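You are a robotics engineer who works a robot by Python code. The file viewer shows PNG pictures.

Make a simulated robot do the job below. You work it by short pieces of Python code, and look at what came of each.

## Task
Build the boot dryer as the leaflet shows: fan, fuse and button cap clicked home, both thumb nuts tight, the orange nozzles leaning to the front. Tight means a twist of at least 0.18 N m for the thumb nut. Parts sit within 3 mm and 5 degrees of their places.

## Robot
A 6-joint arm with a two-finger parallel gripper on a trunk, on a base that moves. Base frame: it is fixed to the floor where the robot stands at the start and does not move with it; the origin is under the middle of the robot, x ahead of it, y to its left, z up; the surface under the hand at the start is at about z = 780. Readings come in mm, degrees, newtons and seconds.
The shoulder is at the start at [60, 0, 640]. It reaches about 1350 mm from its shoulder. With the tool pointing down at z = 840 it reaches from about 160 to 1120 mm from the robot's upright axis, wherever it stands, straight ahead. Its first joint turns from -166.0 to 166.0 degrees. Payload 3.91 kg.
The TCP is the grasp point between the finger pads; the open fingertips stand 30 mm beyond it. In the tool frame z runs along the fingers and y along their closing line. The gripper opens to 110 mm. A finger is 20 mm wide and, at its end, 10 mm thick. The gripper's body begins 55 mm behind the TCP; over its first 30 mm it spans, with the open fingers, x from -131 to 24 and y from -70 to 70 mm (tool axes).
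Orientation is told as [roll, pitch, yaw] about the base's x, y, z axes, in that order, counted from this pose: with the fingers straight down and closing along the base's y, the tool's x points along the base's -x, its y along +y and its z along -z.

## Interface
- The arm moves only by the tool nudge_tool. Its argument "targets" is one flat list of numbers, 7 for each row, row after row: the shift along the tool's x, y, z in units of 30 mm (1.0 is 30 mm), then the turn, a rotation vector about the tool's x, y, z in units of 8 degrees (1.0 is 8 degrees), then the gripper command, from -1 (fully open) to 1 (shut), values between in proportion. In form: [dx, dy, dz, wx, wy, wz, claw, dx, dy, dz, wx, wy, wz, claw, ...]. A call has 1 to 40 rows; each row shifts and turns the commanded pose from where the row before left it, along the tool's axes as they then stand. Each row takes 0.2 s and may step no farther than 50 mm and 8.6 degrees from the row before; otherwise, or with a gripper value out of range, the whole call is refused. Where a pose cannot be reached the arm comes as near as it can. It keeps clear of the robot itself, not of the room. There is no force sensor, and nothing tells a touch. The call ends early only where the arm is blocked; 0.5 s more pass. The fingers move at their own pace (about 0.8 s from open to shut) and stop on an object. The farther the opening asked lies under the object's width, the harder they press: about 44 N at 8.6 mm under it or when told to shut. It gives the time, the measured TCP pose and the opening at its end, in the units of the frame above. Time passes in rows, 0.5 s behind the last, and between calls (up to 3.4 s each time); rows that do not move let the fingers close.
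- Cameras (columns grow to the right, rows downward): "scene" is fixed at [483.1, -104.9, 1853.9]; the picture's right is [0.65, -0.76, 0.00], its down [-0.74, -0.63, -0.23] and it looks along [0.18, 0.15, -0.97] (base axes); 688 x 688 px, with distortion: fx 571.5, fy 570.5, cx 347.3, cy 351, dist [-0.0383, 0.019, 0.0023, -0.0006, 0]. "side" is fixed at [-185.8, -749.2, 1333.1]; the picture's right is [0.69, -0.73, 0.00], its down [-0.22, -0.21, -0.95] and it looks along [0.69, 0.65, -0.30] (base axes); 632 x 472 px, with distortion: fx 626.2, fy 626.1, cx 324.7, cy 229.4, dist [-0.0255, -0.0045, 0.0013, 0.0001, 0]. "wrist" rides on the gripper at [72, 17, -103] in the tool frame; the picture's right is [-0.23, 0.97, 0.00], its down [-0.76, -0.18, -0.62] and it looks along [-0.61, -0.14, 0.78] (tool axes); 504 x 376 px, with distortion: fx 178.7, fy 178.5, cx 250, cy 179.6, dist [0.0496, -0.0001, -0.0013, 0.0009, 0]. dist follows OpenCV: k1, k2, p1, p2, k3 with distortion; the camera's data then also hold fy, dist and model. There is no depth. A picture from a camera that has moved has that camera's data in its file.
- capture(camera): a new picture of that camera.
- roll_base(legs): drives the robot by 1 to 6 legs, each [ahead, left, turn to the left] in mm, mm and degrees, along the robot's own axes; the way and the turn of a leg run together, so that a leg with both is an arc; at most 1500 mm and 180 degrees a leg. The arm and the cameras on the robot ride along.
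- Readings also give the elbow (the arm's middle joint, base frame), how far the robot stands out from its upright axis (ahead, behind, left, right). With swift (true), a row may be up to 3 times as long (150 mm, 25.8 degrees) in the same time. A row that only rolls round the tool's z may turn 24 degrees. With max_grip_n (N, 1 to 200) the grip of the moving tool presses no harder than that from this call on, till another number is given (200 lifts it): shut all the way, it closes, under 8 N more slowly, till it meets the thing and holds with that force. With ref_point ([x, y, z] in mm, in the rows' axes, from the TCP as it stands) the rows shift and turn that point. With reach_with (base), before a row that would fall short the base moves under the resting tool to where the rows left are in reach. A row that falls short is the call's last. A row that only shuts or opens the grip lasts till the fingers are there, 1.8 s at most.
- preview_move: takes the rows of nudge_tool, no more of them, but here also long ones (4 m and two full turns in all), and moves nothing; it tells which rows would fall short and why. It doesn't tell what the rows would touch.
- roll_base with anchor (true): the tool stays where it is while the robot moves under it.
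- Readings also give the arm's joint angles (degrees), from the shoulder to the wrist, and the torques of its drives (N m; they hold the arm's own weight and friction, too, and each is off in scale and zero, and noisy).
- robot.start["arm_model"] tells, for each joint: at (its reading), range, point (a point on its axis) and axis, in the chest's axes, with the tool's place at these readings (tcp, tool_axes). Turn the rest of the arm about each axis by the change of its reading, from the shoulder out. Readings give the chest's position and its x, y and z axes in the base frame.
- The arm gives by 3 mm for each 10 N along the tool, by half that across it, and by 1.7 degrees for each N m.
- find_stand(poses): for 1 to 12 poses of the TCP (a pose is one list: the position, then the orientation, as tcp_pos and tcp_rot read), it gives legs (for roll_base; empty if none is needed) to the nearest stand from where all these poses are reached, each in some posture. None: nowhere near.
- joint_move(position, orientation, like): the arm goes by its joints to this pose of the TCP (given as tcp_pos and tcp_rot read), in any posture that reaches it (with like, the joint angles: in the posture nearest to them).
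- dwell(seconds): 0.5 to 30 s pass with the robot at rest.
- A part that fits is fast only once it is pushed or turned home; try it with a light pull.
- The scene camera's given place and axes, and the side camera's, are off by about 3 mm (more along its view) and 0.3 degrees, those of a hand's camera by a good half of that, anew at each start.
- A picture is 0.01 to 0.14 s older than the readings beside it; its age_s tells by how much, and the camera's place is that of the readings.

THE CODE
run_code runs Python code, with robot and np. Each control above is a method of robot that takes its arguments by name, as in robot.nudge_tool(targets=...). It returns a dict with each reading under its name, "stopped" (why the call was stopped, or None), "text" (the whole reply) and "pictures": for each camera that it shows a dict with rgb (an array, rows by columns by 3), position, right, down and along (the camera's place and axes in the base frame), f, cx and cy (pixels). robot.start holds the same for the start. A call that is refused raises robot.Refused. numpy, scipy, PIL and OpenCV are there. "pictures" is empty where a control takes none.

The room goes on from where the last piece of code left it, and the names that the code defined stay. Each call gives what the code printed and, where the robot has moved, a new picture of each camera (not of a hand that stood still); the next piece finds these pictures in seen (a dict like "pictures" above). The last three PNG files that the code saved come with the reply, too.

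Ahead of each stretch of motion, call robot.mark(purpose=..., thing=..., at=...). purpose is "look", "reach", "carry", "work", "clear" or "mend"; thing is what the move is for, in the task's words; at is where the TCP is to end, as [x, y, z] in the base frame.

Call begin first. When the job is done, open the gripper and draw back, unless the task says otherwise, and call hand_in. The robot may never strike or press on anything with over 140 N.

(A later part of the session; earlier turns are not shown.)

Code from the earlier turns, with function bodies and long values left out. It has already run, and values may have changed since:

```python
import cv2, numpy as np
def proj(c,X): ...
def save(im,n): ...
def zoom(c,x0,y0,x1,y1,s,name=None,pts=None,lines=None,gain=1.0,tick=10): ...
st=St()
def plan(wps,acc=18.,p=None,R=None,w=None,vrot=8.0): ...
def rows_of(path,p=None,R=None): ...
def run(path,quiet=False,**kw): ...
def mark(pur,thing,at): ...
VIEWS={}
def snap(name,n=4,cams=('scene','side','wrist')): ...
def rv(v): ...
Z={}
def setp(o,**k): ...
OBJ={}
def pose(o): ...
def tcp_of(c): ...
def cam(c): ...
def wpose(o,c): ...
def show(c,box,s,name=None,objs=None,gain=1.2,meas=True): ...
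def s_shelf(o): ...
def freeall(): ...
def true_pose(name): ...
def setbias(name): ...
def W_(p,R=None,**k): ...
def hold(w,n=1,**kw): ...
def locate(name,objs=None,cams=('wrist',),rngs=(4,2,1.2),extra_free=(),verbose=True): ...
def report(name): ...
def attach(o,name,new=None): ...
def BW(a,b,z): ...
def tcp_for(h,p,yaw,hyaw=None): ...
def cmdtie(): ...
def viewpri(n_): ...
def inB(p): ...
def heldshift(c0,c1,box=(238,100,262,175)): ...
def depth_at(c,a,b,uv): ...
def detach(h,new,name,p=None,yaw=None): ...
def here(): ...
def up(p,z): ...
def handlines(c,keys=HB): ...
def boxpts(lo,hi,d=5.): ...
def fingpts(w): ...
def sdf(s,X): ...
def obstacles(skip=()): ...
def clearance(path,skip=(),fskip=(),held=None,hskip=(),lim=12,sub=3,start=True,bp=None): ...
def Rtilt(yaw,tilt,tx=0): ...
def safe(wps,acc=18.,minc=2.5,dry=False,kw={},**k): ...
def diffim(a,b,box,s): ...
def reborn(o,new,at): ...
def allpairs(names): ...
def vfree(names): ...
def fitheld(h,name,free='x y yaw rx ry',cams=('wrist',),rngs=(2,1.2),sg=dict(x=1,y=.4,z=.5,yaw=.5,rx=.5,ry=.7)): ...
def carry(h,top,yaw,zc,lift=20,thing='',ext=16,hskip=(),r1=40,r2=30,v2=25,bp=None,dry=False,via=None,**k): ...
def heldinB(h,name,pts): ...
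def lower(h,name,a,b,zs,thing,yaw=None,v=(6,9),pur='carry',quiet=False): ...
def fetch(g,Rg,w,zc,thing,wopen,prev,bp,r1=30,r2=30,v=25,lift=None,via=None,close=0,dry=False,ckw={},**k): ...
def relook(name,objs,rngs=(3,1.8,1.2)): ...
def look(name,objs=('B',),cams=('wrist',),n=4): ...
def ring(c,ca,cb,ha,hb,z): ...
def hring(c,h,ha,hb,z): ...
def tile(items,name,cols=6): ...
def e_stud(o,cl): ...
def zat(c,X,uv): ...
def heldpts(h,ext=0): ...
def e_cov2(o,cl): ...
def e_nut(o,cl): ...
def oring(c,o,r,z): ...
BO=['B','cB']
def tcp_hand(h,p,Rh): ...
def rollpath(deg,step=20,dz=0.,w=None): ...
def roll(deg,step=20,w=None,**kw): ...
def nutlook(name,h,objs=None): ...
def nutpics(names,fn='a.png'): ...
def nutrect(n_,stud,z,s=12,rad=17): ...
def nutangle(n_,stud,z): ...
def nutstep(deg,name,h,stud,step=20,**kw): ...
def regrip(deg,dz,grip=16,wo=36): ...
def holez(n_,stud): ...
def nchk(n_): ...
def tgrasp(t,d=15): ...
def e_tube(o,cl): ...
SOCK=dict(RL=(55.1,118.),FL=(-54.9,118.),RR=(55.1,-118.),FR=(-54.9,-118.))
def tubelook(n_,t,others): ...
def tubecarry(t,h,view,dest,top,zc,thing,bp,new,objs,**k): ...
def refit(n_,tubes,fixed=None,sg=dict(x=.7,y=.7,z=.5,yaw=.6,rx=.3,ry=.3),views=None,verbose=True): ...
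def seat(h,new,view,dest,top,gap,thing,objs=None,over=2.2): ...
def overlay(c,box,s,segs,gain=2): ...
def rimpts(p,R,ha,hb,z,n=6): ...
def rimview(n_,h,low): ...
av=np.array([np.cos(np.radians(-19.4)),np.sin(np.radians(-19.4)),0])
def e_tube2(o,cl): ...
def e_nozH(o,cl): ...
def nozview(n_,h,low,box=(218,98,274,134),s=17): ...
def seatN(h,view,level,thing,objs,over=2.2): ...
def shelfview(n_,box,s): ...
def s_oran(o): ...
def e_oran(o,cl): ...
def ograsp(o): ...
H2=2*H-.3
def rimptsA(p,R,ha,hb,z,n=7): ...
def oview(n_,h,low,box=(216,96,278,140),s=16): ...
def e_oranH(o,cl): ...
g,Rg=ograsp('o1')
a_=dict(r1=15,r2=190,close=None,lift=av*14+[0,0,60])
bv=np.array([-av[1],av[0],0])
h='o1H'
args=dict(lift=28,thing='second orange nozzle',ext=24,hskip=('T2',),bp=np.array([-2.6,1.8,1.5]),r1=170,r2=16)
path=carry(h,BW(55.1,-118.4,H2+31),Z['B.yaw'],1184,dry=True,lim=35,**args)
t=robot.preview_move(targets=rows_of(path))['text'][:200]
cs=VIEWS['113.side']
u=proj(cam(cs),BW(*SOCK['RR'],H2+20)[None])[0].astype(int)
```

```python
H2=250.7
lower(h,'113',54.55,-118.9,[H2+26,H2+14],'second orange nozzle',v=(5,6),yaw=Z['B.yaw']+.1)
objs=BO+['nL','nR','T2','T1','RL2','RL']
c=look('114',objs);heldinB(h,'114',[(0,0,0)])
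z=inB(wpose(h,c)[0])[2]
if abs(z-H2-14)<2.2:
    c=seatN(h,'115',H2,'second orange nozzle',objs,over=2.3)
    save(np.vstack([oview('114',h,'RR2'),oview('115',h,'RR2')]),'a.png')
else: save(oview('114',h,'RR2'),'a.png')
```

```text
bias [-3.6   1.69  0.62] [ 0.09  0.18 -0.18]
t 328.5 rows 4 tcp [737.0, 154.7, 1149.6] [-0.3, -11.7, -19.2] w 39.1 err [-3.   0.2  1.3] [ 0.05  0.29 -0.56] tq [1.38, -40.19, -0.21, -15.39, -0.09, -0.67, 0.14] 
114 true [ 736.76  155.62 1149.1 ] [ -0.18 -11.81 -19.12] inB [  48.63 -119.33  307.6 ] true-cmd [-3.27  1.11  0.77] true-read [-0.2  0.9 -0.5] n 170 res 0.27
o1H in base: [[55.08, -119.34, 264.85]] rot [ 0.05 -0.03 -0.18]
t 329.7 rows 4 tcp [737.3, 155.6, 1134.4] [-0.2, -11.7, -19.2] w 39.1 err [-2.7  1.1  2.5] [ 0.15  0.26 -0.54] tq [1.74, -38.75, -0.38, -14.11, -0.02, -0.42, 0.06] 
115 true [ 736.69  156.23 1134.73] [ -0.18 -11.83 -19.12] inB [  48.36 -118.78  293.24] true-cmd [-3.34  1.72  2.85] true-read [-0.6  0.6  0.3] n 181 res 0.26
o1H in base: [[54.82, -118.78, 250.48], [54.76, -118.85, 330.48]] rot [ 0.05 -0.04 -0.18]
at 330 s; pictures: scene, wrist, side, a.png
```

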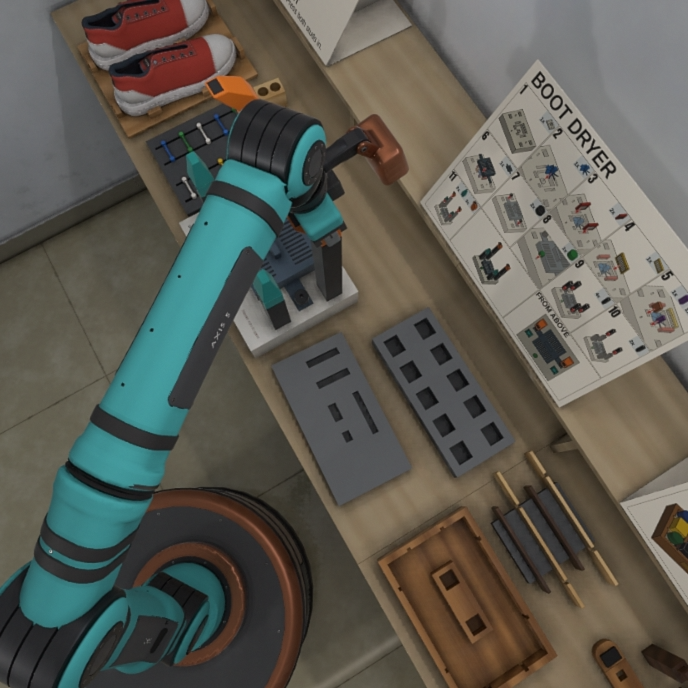

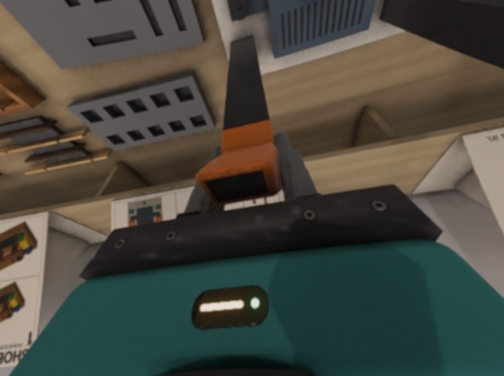

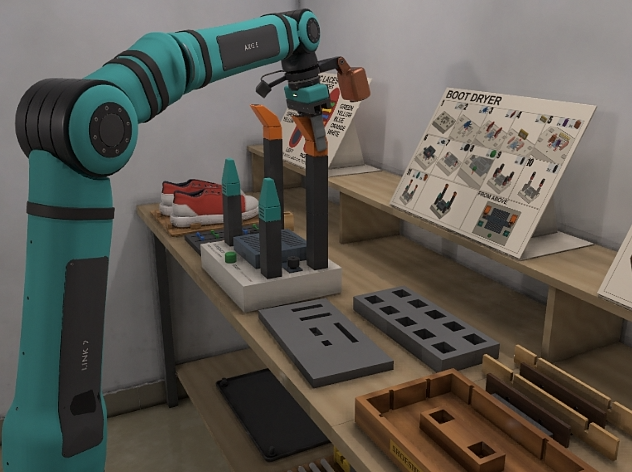

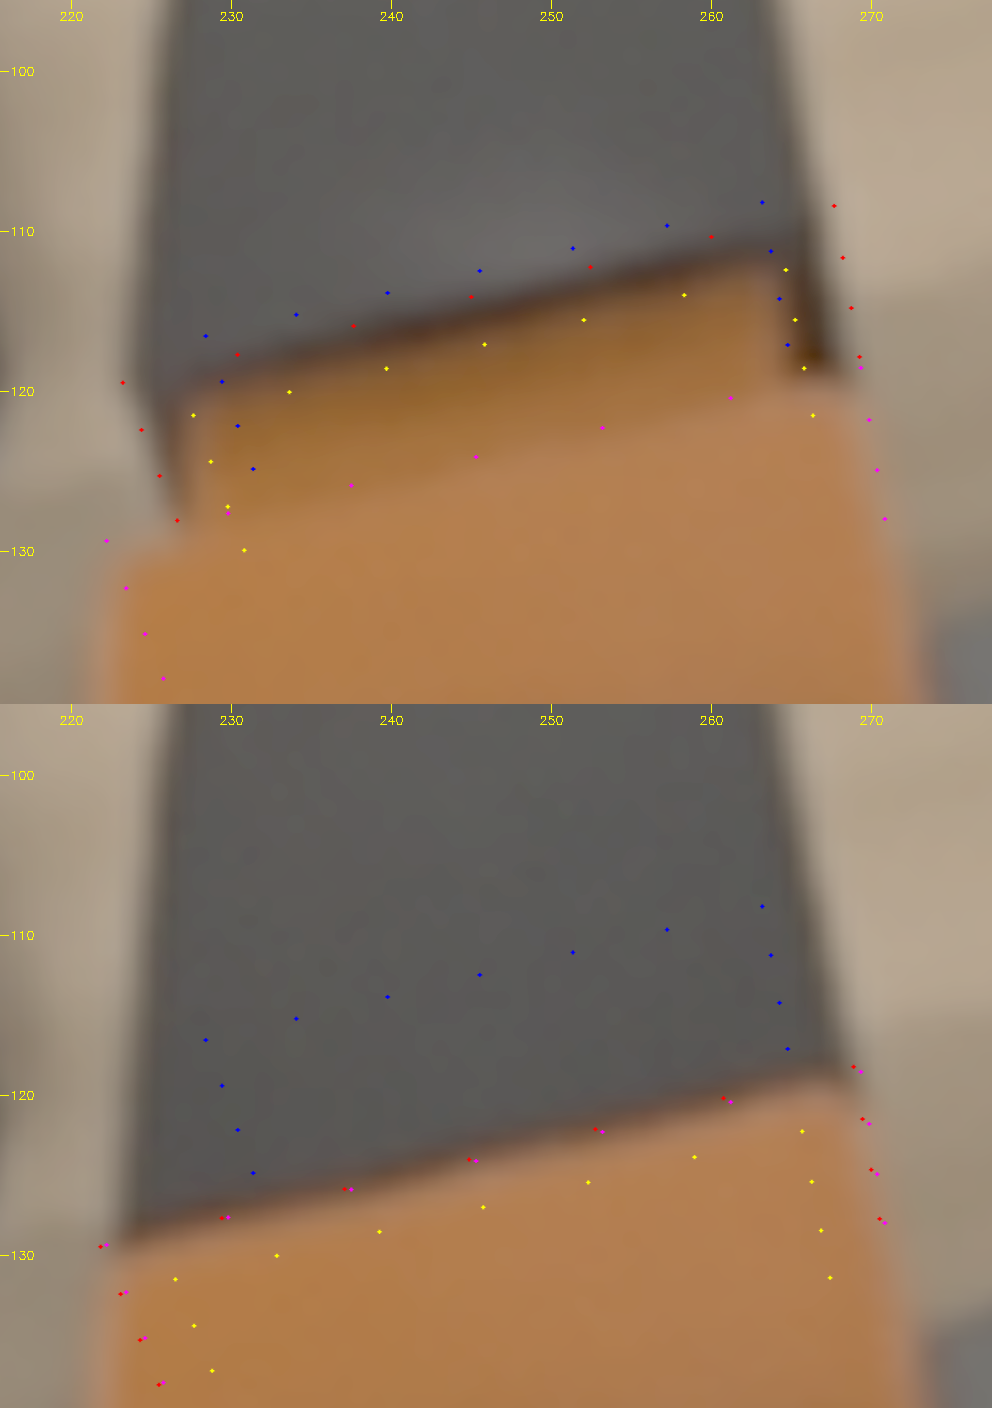

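```python
detach(h,'oR','115',p=BW(54.8,-118.8,H2),yaw=Z['B.yaw']);OBJ['oR']=(e_oran,s_oran)
st.bp=np.array([-3.3,1.6,.8])
p=here();end=BW(-10,-330,1225-841.5)
wps=[W_(p+av*14+[0,0,60],v=25,r=10,w=56),W_(up(p+av*14,1225),r=15,w=56),W_(end,w=100)]
old=st.w;st.w=56;path=plan(wps);cl=clearance(path,lim=40);st.w=old;print(cl)
t=robot.preview_move(targets=rows_of(path))['text'][:200];print(t)
assert t.startswith('every row') and min(v[0] for v in cl.values())>3
mark('clear','second orange nozzle',end);hold(56,quiet=True);run(path)
snap('116',n=6)
cs=VIEWS['116.side'];save(zoom(cs,180,85,360,320,5,gain=1.3),'a.png')
sc=VIEWS['116.scene'];save(zoom(sc,160,55,380,365,4,gain=1.3),'b.png')
show(cs,np.array([180,85,360,320]),5,'c.png',gain=1.3);
```

```text
{('fing', 'oR'): (7.4, 1), ('body', 'oR'): (8.7, 0), ('fing', 'RR2'): (14.1, 0), ('pod', 'oR'): (35.5, 0), ('cam', 'oR'): (36.0, 0)}
every row is in reach
t 333.6 rows 11 tcp [611.9, -26.0, 1223.6] [-0.1, -11.7, -19.2] w 99.9 err [-3.8 -0.1 -0.6] [ 0.24  0.22 -0.52] tq [1.71, -22.98, -0.32, -15.24, -0.06, -0.55, 0.06]
at 334 s; pictures: scene, wrist, side, a.png, b.png, c.png
```

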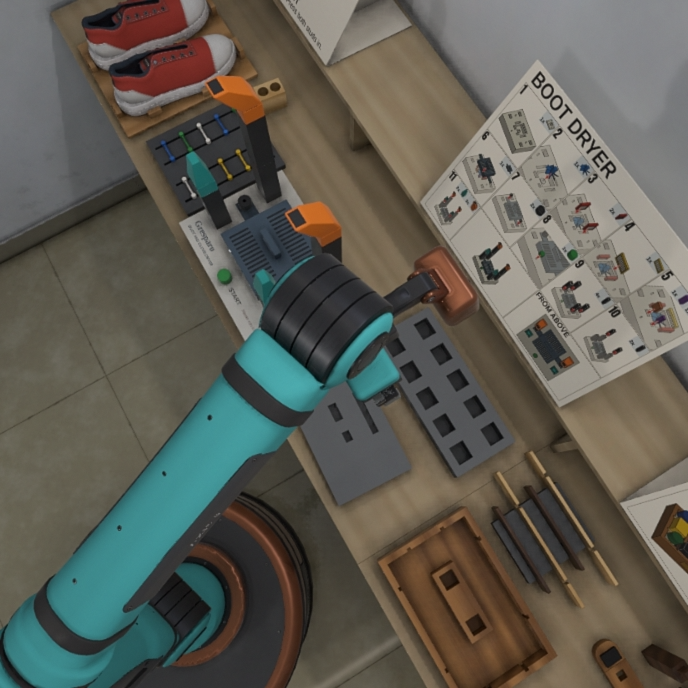

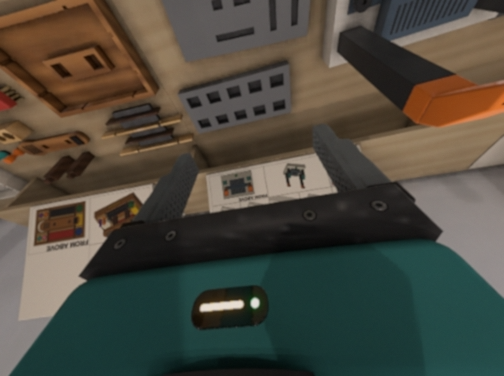

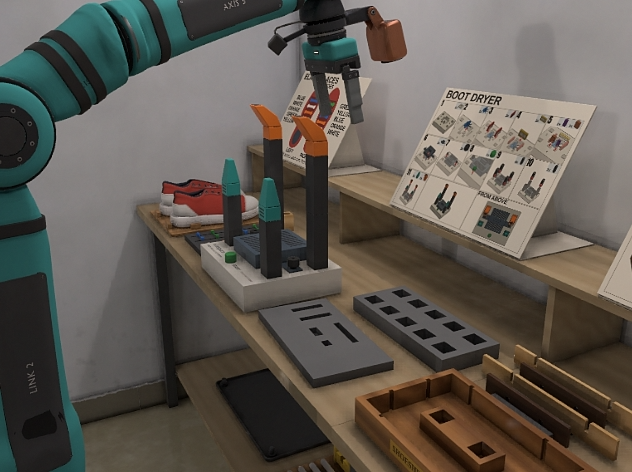

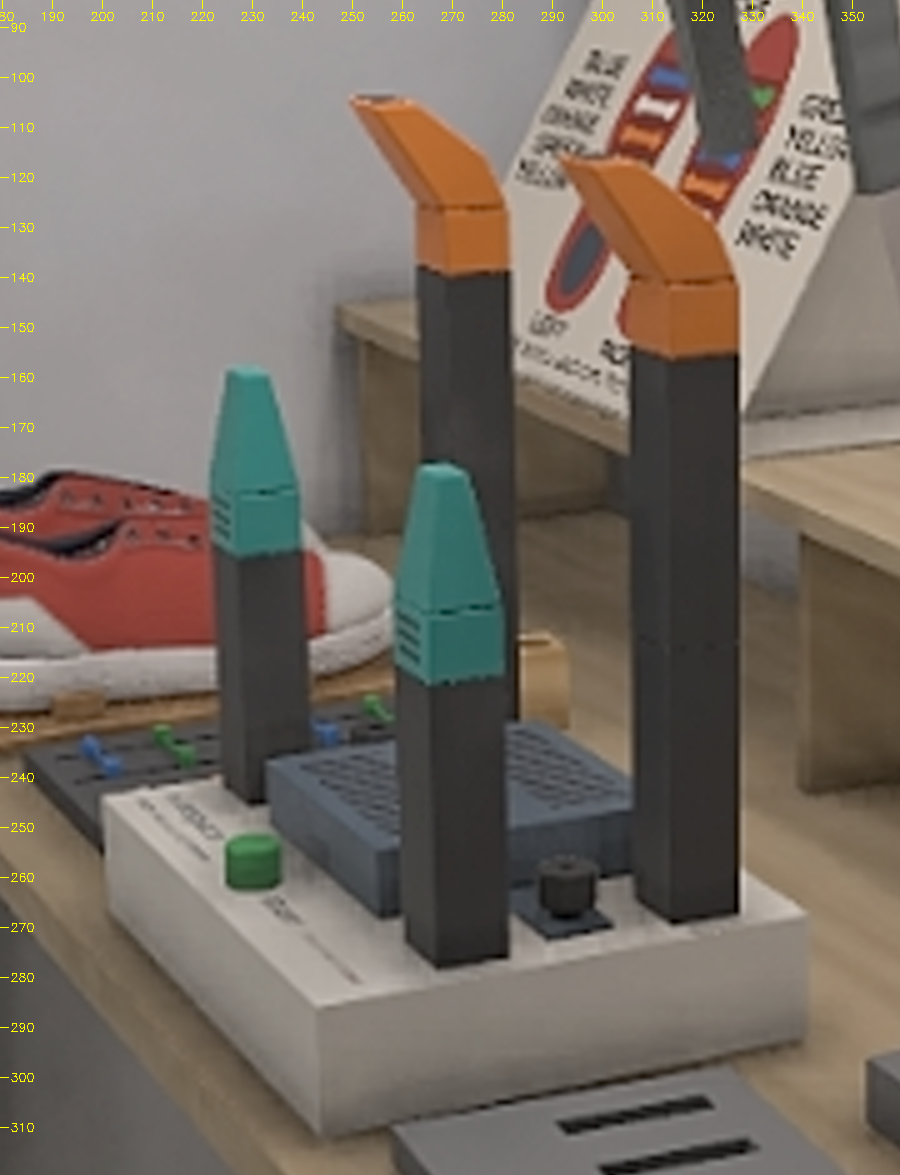

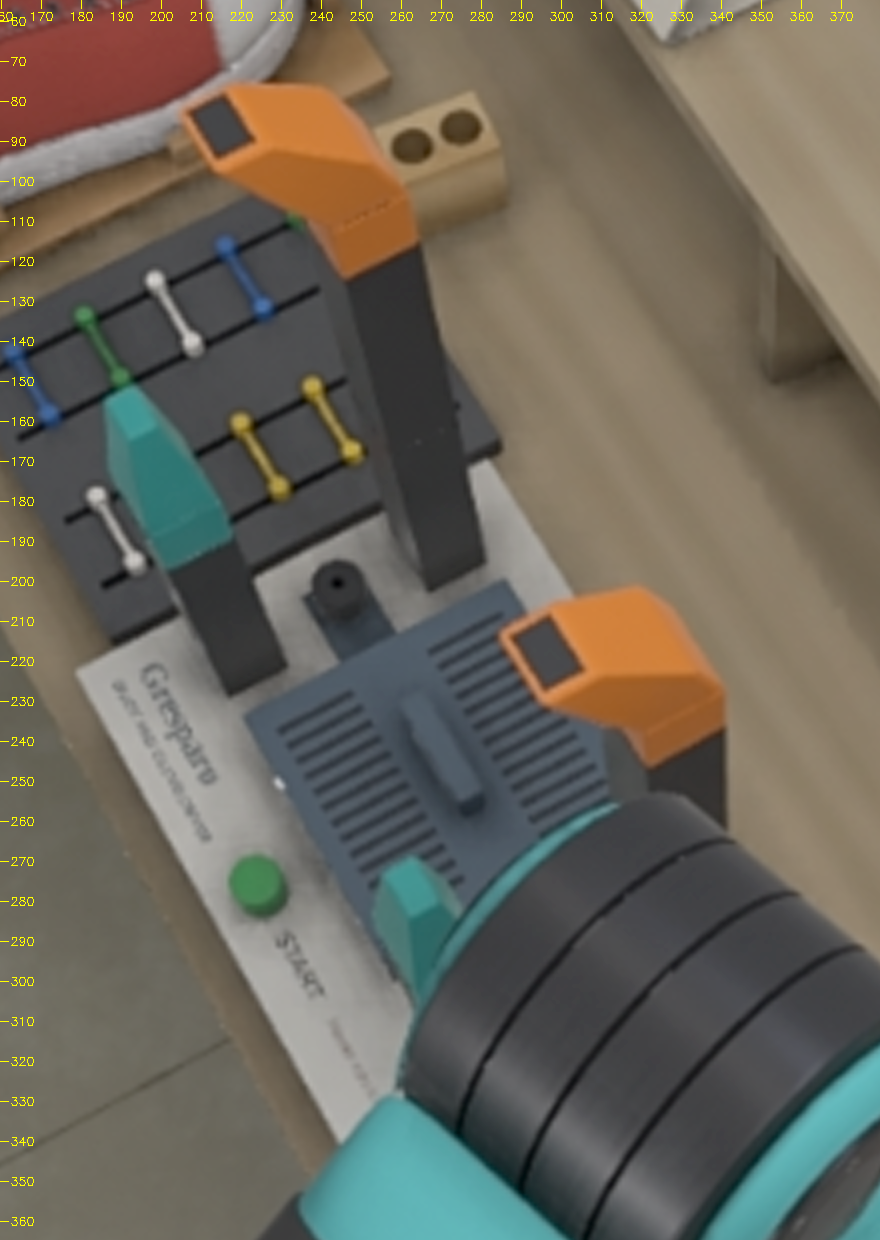

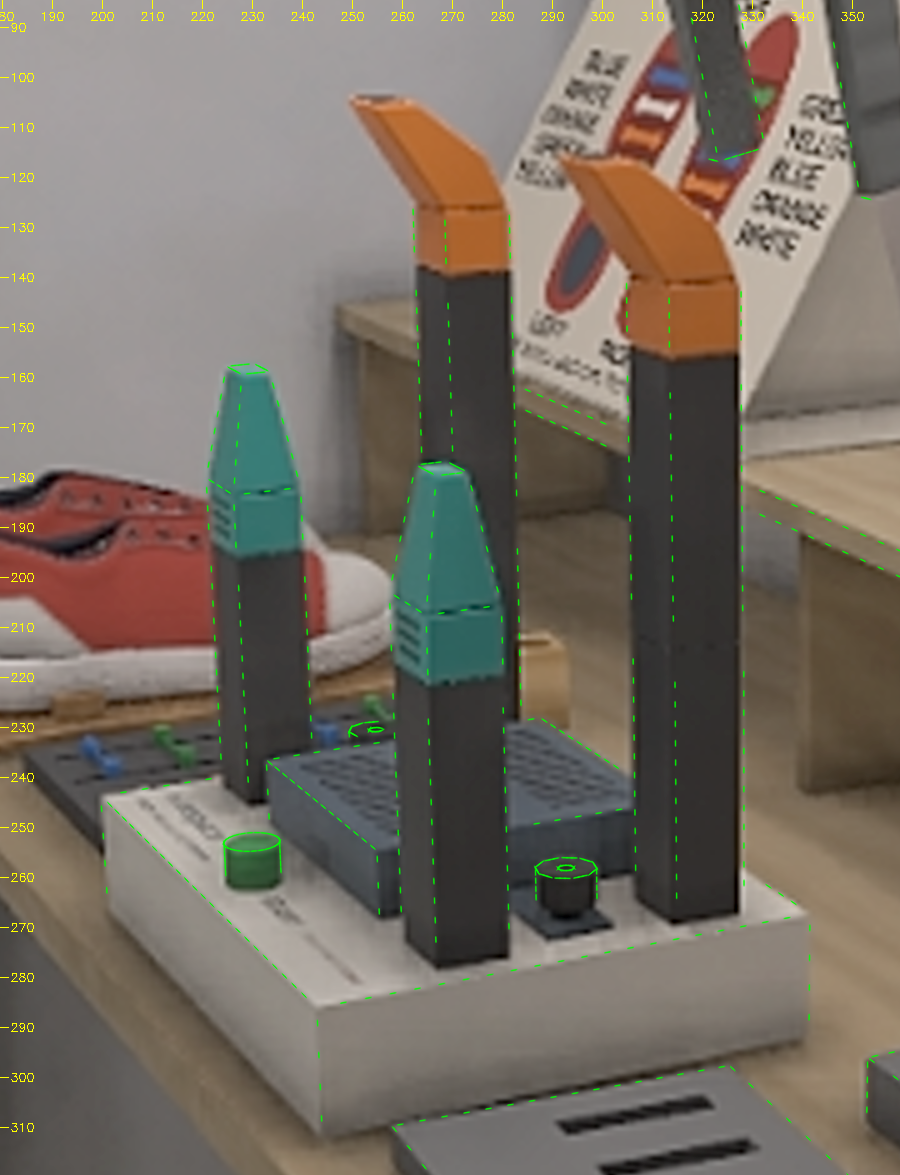

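```python
save(np.hstack([zoom(VIEWS['116.scene'],430,175,600,385,4,gain=1.2),zoom(VIEWS['116.side'],385,85,555,295,4,gain=1.2)]),'a.png')
s0=robot.start['pictures']
save(np.hstack([s0['scene']['rgb'],VIEWS['116.scene']['rgb'].astype(np.uint8)]),'b.png')
save(np.hstack([s0['side']['rgb'],VIEWS['116.side']['rgb'].astype(np.uint8)]),'c.png')
```

```text
at 334 s; pictures: a.png, b.png, c.png
```

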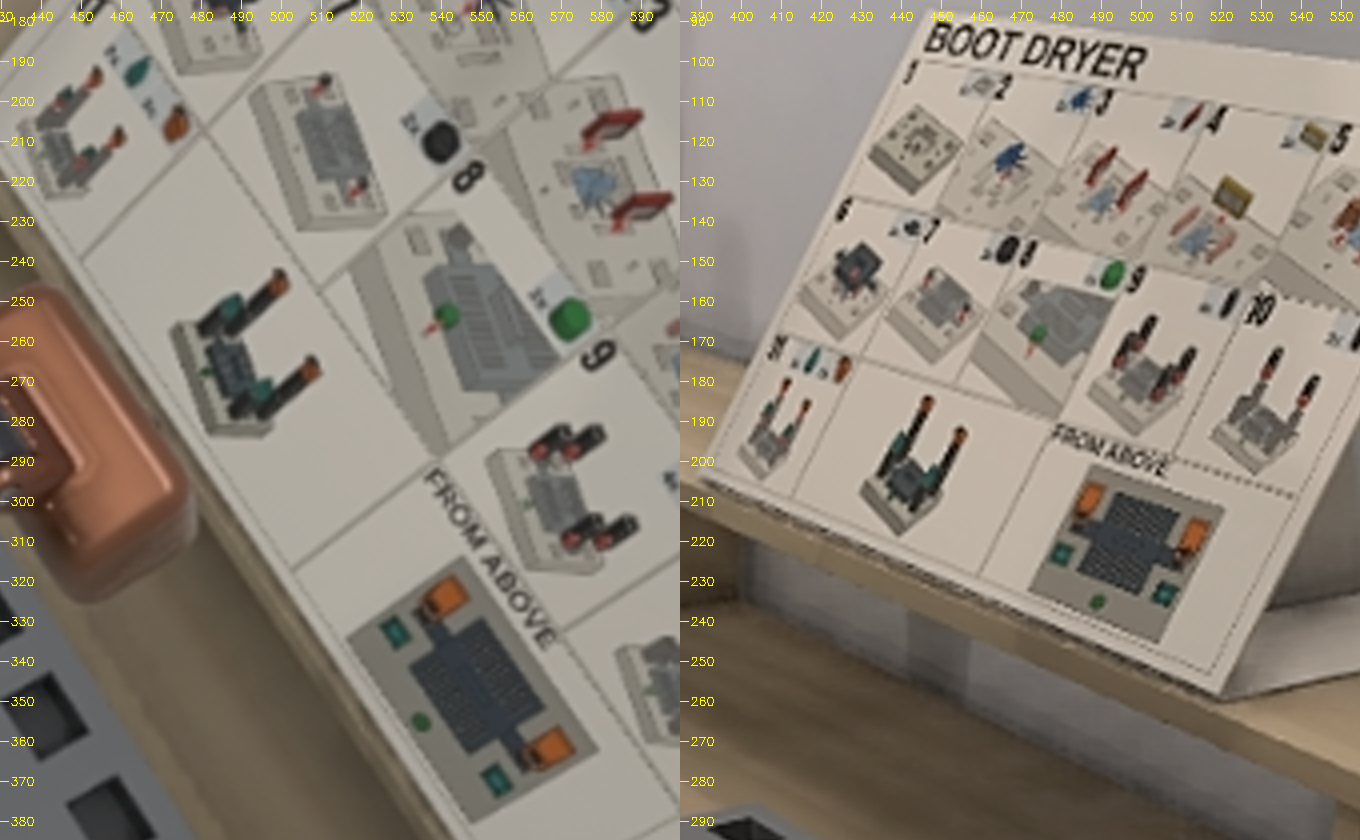

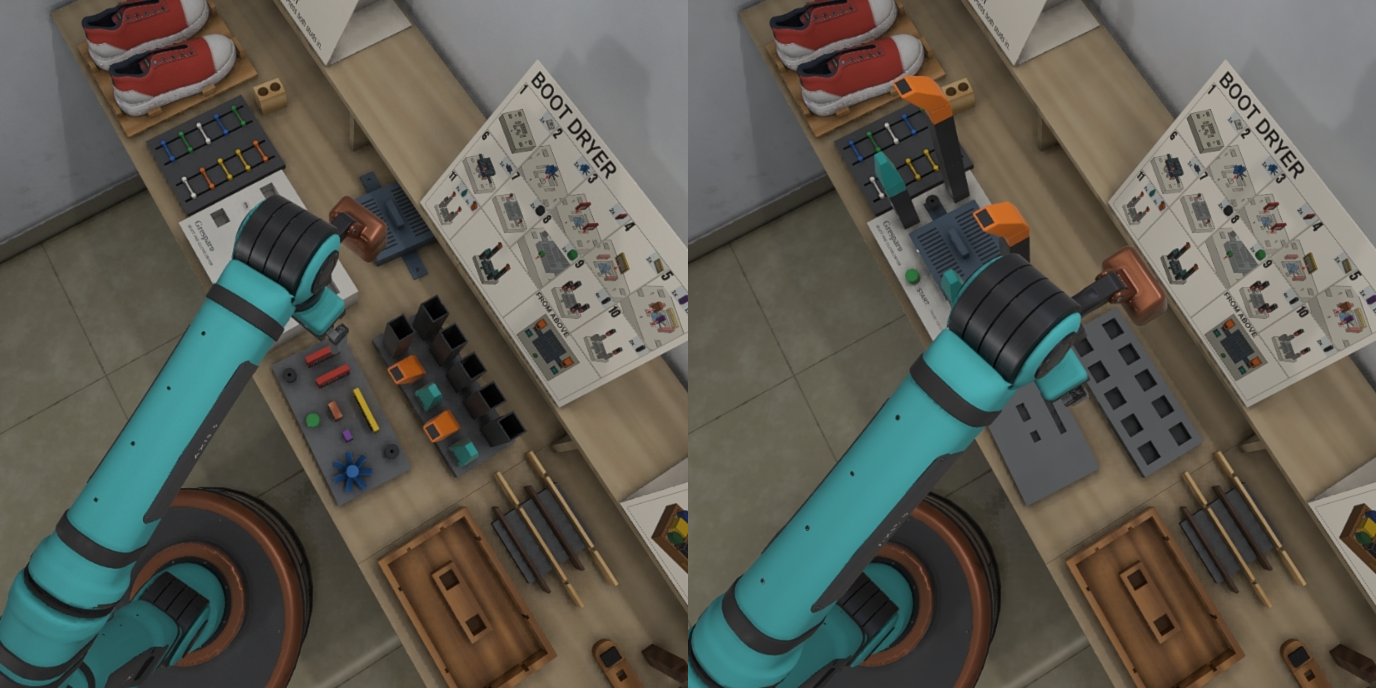

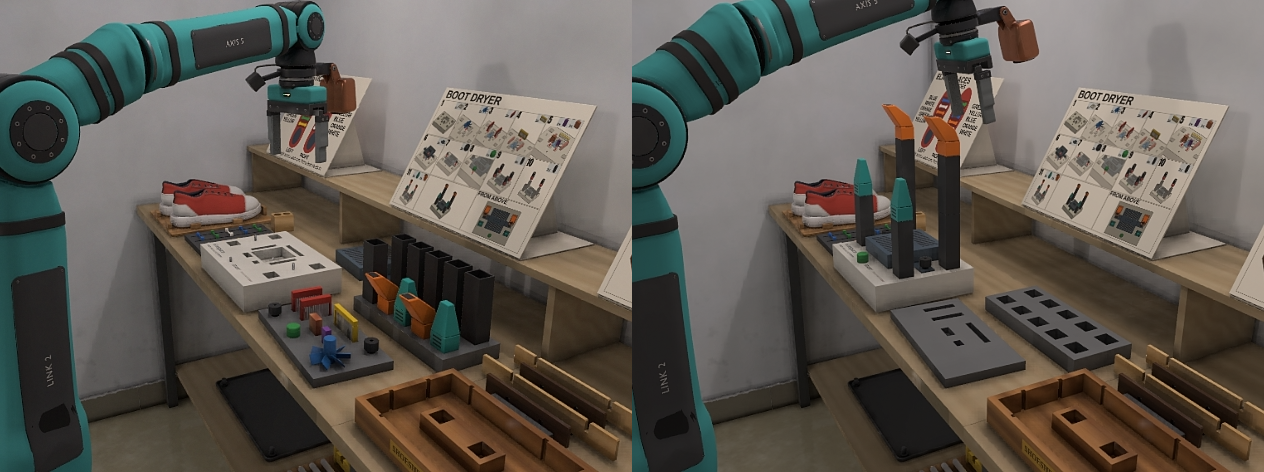

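Request:
hand_in()

```text
Handed in.
```

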